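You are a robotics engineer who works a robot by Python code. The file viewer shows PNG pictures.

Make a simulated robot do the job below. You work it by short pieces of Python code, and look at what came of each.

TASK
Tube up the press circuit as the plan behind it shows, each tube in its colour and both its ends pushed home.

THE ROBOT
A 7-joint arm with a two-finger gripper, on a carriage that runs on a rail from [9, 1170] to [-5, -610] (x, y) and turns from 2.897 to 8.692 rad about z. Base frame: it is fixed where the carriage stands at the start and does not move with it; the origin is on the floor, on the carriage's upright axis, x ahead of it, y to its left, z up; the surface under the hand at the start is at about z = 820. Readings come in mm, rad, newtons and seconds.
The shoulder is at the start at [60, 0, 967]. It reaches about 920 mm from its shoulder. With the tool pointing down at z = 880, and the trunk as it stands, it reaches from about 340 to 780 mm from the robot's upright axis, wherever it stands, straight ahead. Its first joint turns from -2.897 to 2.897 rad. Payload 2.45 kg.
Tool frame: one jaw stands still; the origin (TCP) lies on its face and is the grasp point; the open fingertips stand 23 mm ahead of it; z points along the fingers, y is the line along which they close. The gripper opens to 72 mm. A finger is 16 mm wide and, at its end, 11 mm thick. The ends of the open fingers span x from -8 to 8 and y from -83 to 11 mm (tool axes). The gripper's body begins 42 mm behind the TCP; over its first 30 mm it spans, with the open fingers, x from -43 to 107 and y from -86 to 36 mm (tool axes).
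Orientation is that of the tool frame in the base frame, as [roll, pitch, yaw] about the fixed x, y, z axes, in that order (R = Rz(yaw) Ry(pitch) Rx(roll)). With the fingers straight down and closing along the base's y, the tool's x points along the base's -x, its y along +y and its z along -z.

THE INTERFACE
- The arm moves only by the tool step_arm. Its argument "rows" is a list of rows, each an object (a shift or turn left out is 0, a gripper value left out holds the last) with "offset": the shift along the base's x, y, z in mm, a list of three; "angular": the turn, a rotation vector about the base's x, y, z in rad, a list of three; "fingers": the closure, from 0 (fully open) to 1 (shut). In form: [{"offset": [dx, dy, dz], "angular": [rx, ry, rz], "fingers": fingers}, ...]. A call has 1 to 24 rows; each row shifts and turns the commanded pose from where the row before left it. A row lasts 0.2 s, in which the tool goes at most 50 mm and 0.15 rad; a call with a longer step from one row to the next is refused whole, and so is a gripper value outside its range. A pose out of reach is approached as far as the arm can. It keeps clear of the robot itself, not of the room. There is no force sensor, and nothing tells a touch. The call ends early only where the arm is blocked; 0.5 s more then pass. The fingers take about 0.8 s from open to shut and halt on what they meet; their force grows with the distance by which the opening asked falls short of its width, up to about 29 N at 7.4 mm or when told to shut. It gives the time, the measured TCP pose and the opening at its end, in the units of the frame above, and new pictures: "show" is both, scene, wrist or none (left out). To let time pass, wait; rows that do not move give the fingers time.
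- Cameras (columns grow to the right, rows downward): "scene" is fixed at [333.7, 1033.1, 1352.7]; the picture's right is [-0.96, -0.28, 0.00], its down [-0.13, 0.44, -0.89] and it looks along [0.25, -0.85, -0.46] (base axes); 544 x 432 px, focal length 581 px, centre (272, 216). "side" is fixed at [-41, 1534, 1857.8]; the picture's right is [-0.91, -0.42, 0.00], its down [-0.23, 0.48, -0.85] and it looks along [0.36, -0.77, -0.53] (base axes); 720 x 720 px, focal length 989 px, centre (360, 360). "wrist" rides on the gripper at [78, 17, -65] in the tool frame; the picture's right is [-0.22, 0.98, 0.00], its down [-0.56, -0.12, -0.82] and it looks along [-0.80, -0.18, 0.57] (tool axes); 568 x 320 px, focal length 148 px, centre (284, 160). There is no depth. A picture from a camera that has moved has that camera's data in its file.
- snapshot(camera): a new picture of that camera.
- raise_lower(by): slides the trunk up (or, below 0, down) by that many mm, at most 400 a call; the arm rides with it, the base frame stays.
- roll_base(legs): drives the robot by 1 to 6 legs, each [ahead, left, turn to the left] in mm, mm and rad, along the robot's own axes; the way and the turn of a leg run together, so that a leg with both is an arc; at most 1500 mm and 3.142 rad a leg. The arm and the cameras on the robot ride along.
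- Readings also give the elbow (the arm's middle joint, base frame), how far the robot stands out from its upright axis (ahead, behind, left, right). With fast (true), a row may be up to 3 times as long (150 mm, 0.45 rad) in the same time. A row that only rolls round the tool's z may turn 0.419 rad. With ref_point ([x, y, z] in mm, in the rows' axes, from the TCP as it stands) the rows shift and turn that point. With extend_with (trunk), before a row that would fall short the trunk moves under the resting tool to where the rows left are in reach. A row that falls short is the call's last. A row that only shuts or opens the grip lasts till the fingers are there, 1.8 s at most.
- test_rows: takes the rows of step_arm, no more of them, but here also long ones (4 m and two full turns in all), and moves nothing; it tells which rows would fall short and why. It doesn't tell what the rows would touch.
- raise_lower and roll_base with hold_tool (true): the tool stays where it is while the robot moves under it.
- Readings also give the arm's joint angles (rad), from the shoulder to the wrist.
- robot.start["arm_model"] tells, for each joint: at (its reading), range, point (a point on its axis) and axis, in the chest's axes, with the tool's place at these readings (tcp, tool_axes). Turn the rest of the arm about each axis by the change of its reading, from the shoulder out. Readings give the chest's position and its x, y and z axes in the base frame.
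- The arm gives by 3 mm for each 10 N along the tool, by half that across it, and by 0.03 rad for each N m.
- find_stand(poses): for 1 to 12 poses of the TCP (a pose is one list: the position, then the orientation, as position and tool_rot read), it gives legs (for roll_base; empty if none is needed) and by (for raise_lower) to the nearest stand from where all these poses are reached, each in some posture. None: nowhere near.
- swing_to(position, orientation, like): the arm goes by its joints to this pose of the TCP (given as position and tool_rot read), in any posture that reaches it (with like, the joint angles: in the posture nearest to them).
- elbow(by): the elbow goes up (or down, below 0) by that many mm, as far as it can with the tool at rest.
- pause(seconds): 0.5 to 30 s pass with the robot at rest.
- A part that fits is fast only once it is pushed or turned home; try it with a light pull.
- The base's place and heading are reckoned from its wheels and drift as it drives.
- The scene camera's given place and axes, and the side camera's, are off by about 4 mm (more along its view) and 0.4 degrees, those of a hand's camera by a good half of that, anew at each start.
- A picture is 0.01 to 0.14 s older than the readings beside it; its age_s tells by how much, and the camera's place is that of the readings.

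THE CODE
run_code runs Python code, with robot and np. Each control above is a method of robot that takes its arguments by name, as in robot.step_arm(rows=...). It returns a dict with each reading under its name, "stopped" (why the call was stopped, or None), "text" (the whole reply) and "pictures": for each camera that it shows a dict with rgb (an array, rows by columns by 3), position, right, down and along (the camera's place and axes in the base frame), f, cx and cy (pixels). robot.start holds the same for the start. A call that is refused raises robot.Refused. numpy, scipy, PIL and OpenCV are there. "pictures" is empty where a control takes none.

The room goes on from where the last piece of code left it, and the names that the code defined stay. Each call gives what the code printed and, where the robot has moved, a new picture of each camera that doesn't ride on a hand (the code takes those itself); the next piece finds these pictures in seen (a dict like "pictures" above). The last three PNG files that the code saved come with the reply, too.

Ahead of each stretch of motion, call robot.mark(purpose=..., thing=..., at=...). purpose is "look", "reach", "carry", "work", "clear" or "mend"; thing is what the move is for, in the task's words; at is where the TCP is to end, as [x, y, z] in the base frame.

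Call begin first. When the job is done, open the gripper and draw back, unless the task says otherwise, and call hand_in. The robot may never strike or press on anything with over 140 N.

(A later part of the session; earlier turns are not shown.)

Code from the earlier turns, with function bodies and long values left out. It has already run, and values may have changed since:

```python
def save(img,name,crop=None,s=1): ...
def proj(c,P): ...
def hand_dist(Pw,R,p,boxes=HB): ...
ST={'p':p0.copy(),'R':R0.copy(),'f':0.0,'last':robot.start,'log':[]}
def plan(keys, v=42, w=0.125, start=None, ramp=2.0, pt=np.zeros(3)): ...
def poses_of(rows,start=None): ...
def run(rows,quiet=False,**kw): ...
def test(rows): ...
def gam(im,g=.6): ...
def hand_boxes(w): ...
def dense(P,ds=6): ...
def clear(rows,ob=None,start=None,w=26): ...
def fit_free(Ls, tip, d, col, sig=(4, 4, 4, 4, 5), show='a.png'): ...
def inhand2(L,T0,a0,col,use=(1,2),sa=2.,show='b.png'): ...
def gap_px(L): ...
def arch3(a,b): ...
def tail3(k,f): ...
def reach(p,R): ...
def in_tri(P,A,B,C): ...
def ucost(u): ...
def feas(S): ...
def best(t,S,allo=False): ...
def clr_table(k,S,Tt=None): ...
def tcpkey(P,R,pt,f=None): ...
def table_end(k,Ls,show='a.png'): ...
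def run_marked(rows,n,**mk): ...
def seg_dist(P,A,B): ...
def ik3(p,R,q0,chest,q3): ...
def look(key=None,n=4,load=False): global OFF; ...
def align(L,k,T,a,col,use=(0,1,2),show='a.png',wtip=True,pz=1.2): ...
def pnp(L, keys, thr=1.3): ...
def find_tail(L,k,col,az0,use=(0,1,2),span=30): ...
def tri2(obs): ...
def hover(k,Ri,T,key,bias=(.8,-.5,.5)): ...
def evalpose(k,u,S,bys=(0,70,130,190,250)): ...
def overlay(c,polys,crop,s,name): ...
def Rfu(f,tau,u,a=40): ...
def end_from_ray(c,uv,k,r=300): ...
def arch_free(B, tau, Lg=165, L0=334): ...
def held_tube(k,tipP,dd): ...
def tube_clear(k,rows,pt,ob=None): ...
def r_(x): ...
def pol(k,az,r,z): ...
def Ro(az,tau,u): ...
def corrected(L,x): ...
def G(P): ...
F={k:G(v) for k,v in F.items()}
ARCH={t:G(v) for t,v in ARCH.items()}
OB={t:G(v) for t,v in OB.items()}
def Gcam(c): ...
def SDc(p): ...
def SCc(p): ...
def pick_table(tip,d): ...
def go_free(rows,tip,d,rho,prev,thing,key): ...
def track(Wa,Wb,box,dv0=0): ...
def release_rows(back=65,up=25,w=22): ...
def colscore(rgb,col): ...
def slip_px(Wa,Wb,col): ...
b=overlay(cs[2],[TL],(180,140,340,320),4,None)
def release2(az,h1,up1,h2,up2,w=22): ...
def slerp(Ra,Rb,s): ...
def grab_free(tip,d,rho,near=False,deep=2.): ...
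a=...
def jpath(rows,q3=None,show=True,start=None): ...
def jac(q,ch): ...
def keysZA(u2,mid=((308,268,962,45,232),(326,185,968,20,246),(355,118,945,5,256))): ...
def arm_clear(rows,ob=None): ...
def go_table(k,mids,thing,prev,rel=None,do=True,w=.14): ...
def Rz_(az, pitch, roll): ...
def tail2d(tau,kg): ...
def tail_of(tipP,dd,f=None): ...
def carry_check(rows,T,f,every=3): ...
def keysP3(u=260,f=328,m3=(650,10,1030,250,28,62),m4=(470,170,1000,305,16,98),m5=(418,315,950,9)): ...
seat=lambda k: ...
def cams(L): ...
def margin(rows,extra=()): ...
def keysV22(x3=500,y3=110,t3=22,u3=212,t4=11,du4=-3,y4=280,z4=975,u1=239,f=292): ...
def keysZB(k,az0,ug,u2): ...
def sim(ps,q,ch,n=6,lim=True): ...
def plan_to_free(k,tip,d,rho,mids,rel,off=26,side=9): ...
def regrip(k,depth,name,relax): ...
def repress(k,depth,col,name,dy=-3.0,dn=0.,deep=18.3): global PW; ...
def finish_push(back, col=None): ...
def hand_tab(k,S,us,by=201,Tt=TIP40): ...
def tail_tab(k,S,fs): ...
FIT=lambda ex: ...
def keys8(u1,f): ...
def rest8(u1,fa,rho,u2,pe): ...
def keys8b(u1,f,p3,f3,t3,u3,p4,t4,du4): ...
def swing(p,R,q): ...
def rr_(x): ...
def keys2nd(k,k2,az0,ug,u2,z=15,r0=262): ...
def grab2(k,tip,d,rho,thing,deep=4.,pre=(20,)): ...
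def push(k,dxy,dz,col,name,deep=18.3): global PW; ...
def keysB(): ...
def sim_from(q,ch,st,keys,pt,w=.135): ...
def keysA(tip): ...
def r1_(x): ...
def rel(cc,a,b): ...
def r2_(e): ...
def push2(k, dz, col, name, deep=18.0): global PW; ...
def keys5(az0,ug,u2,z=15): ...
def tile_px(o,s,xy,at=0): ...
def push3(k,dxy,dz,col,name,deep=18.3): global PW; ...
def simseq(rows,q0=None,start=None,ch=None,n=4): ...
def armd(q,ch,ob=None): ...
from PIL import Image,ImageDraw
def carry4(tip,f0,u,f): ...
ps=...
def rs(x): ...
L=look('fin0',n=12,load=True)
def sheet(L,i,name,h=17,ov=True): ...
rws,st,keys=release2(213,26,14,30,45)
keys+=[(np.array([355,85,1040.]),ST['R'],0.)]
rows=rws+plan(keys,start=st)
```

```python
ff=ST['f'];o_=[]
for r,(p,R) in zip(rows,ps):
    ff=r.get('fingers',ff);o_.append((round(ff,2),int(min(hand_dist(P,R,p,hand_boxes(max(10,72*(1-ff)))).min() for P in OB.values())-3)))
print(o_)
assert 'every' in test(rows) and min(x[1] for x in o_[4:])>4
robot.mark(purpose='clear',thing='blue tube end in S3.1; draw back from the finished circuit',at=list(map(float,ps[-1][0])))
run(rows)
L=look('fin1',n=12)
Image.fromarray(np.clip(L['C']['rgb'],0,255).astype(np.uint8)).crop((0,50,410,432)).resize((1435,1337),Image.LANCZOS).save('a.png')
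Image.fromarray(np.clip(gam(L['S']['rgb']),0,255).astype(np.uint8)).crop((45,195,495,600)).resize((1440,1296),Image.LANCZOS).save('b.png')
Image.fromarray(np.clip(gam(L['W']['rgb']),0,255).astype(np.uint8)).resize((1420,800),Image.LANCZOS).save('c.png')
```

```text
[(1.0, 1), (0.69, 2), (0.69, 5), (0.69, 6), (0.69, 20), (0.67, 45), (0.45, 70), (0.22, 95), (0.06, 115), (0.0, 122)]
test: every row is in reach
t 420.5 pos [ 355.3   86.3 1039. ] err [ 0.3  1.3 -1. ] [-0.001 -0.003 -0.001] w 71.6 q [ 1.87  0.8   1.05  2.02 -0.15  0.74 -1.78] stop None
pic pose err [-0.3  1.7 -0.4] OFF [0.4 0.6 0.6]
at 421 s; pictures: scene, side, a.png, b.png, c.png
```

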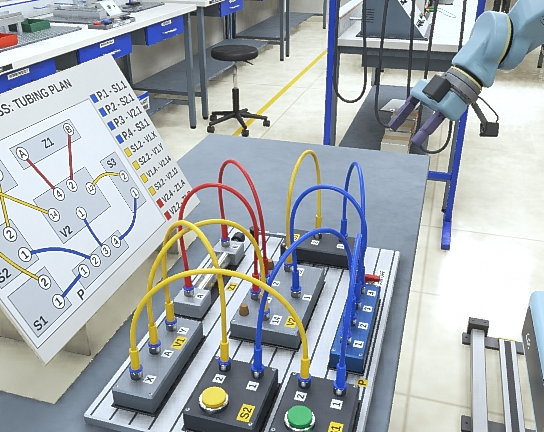

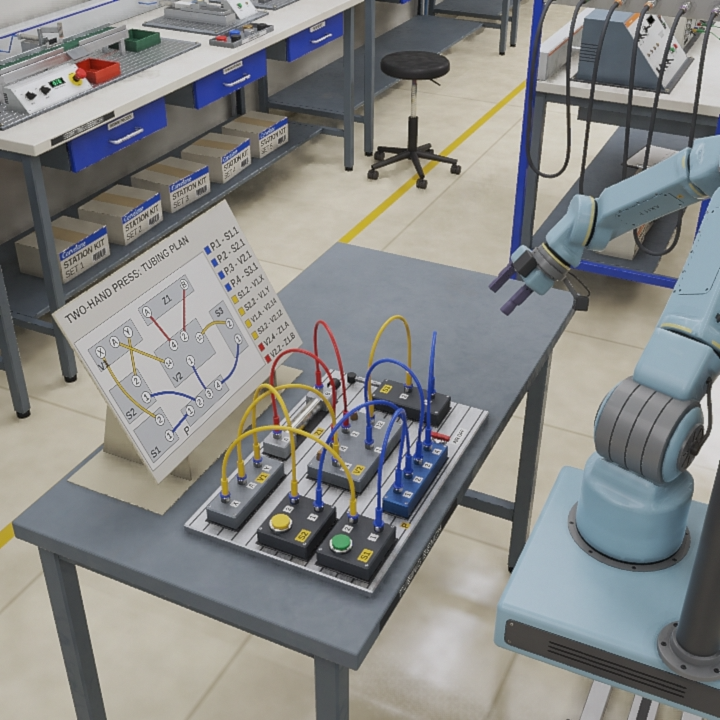

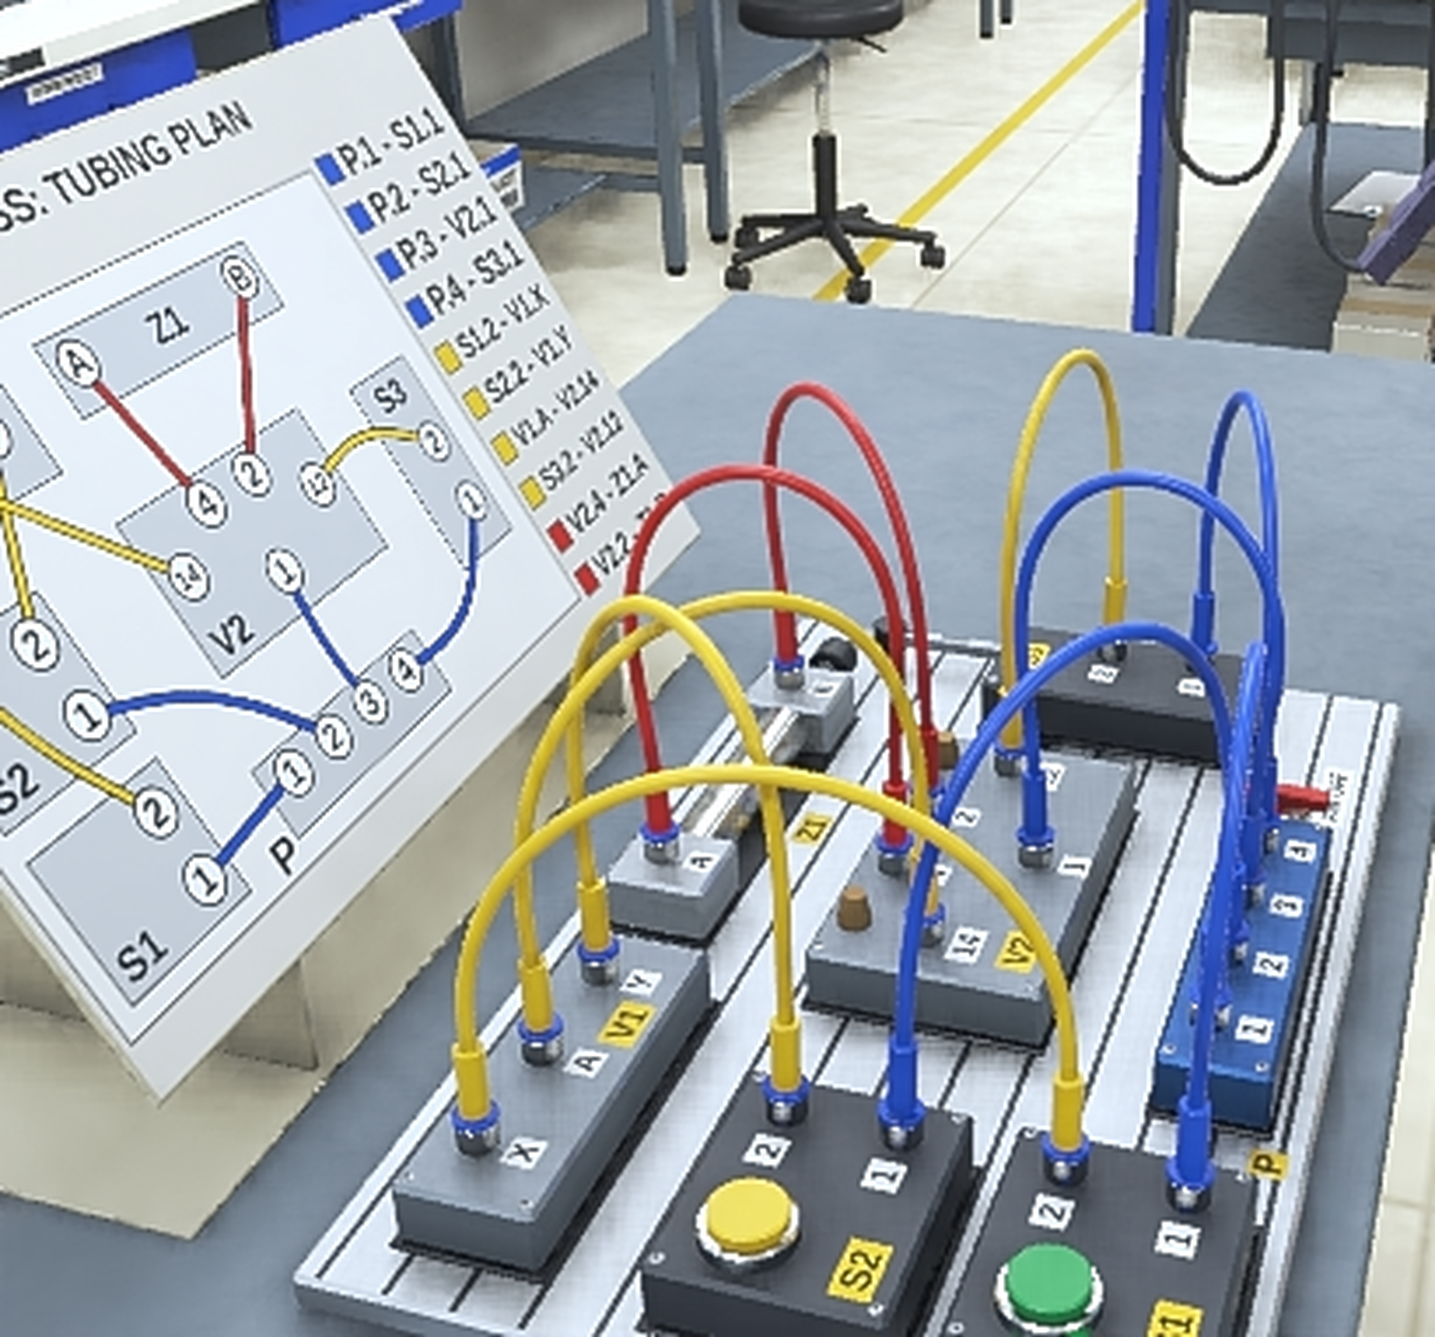

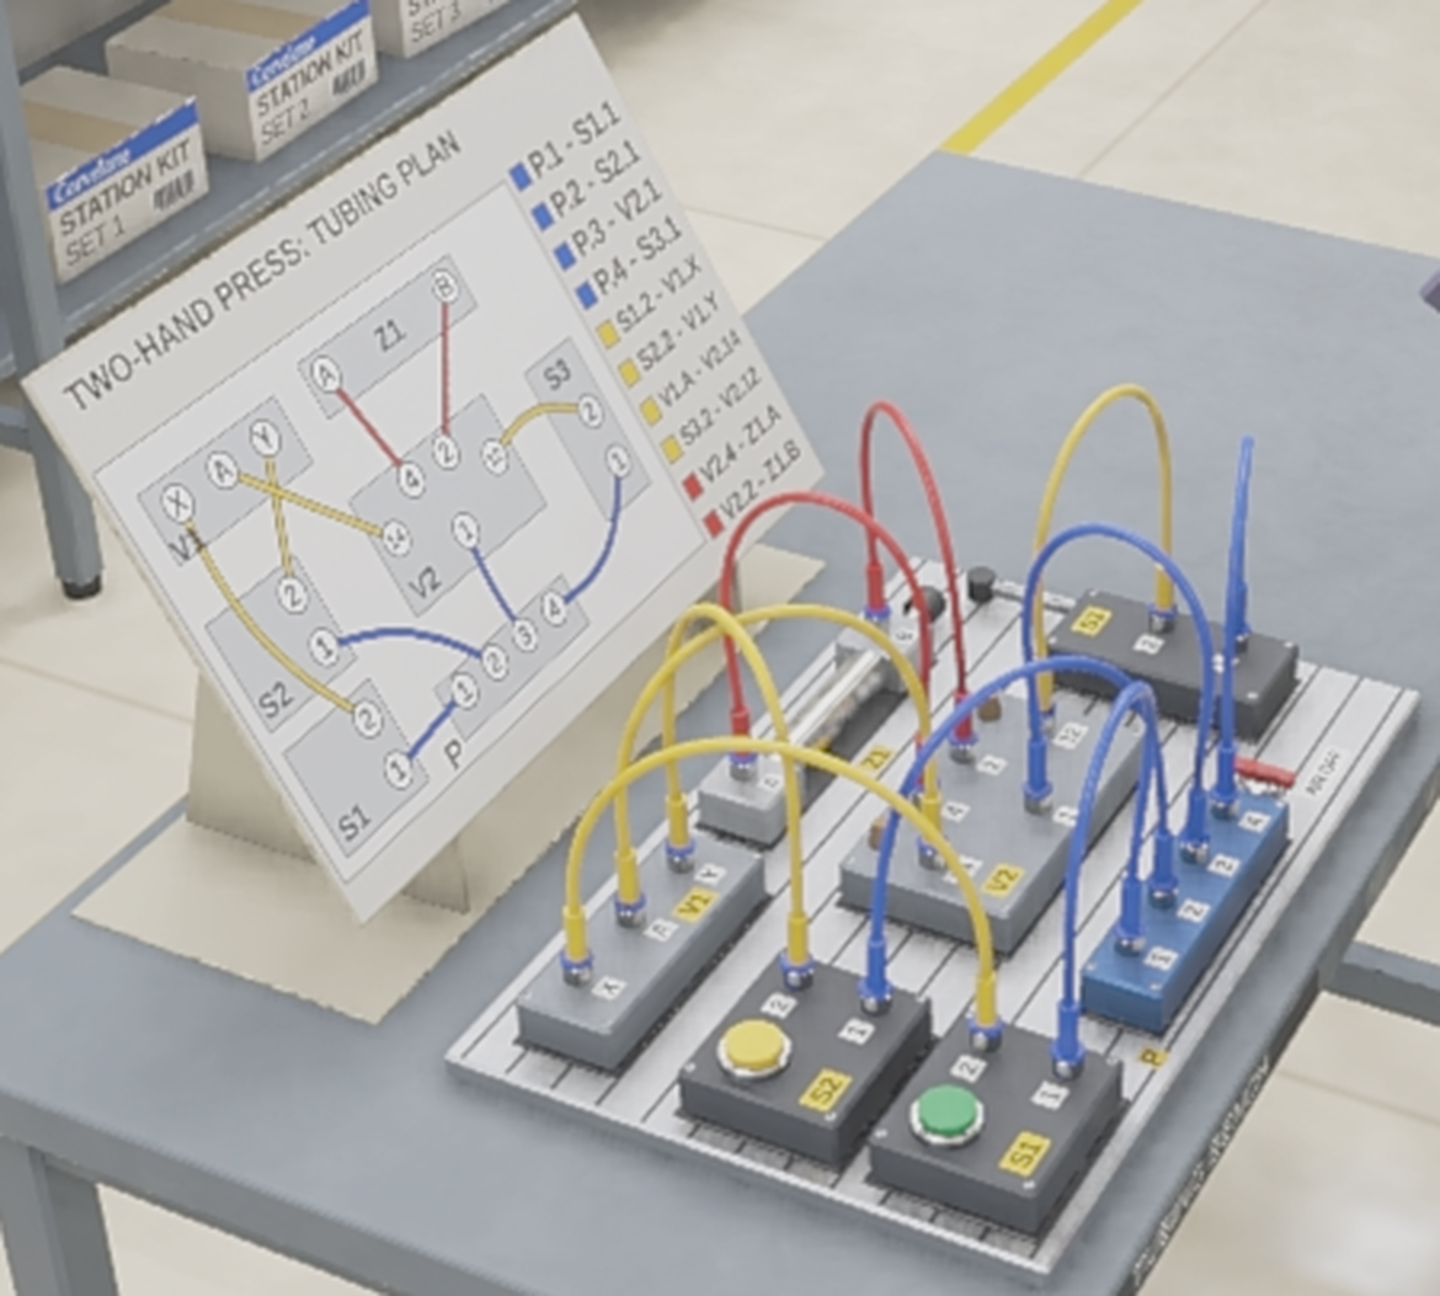

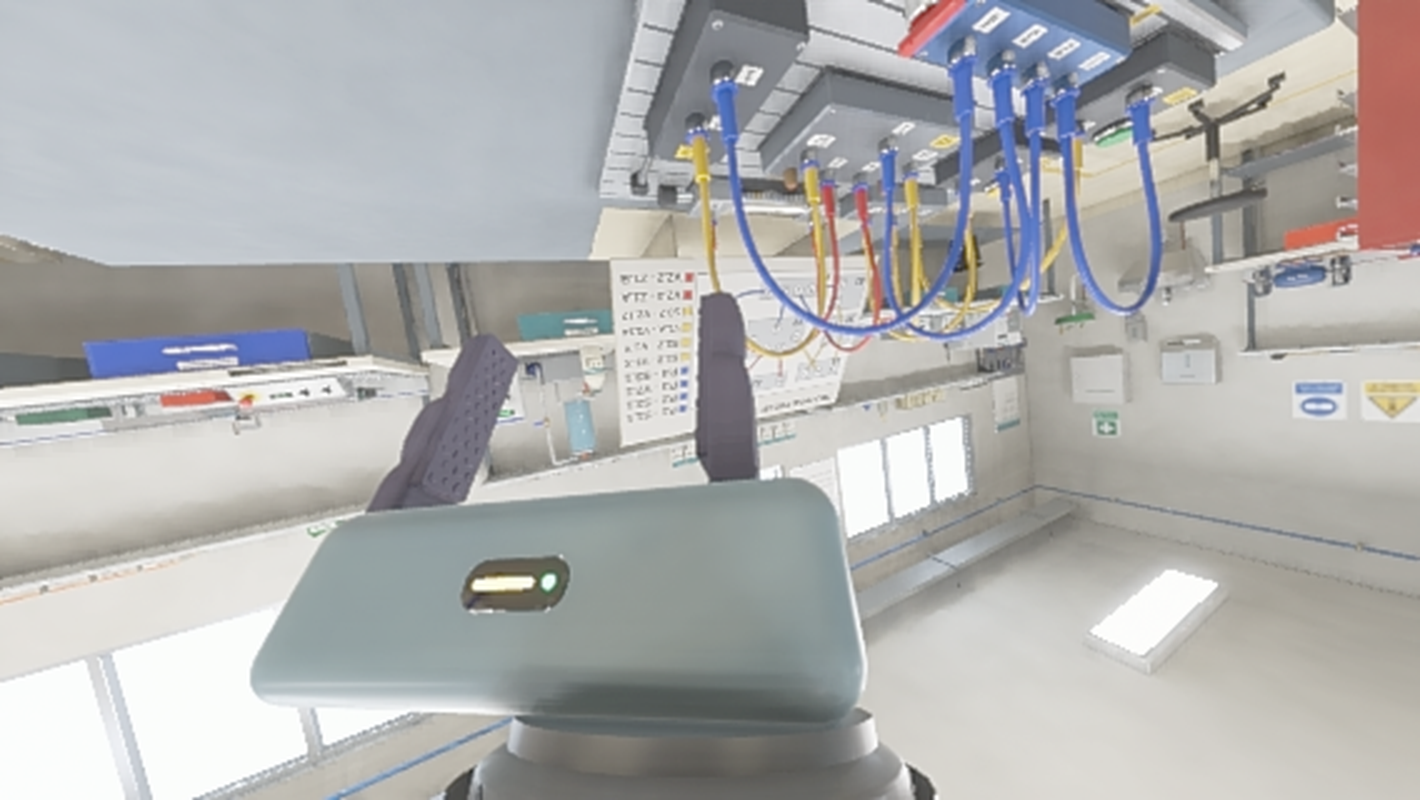

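```python
sheet(L,2,'a.png')
Image.fromarray(np.clip(gam(L['W']['rgb']),0,255).astype(np.uint8)).crop((265,5,475,100)).rotate(180).resize((1470,665),Image.BICUBIC).save('b.png')
```

```text
at 421 s; pictures: a.png, b.png
```

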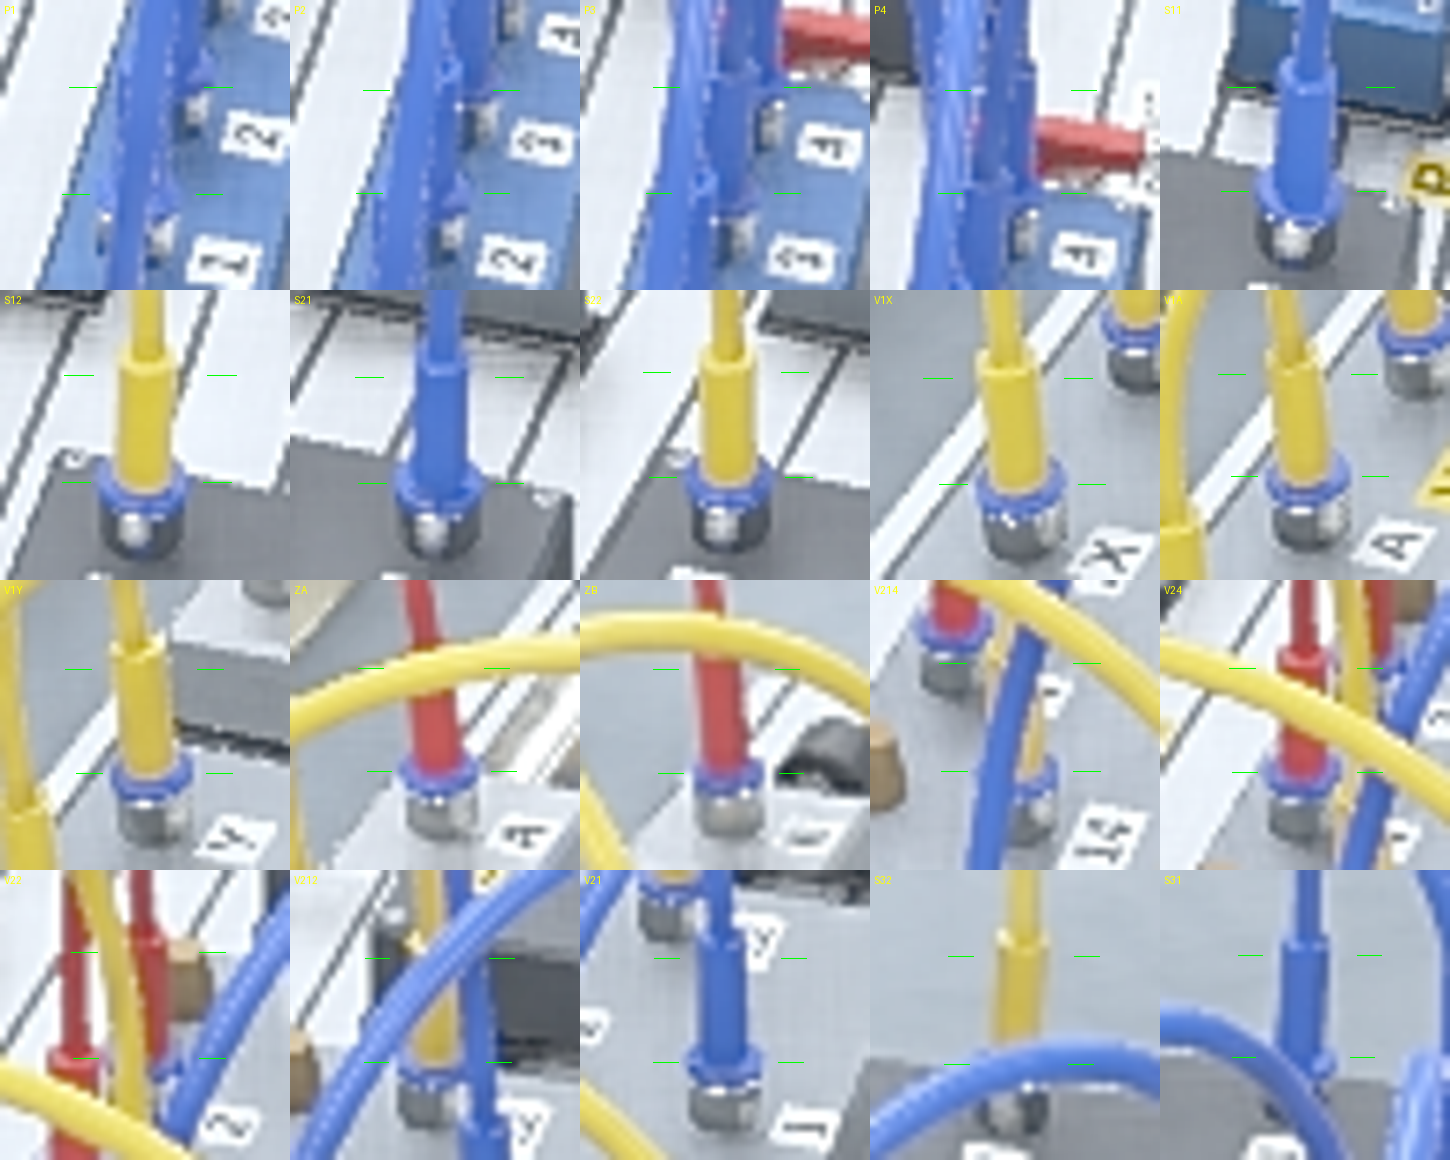

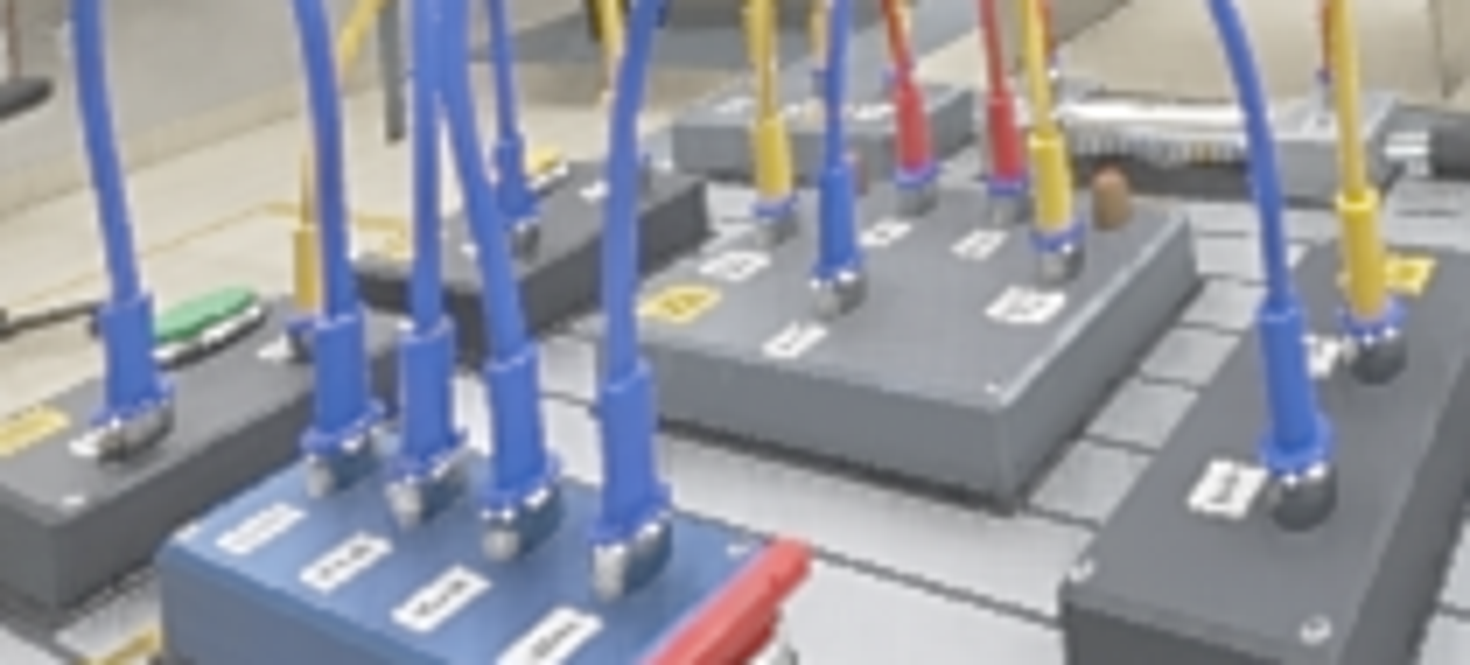

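Request:
hand_in()

```text
Handed in.
```

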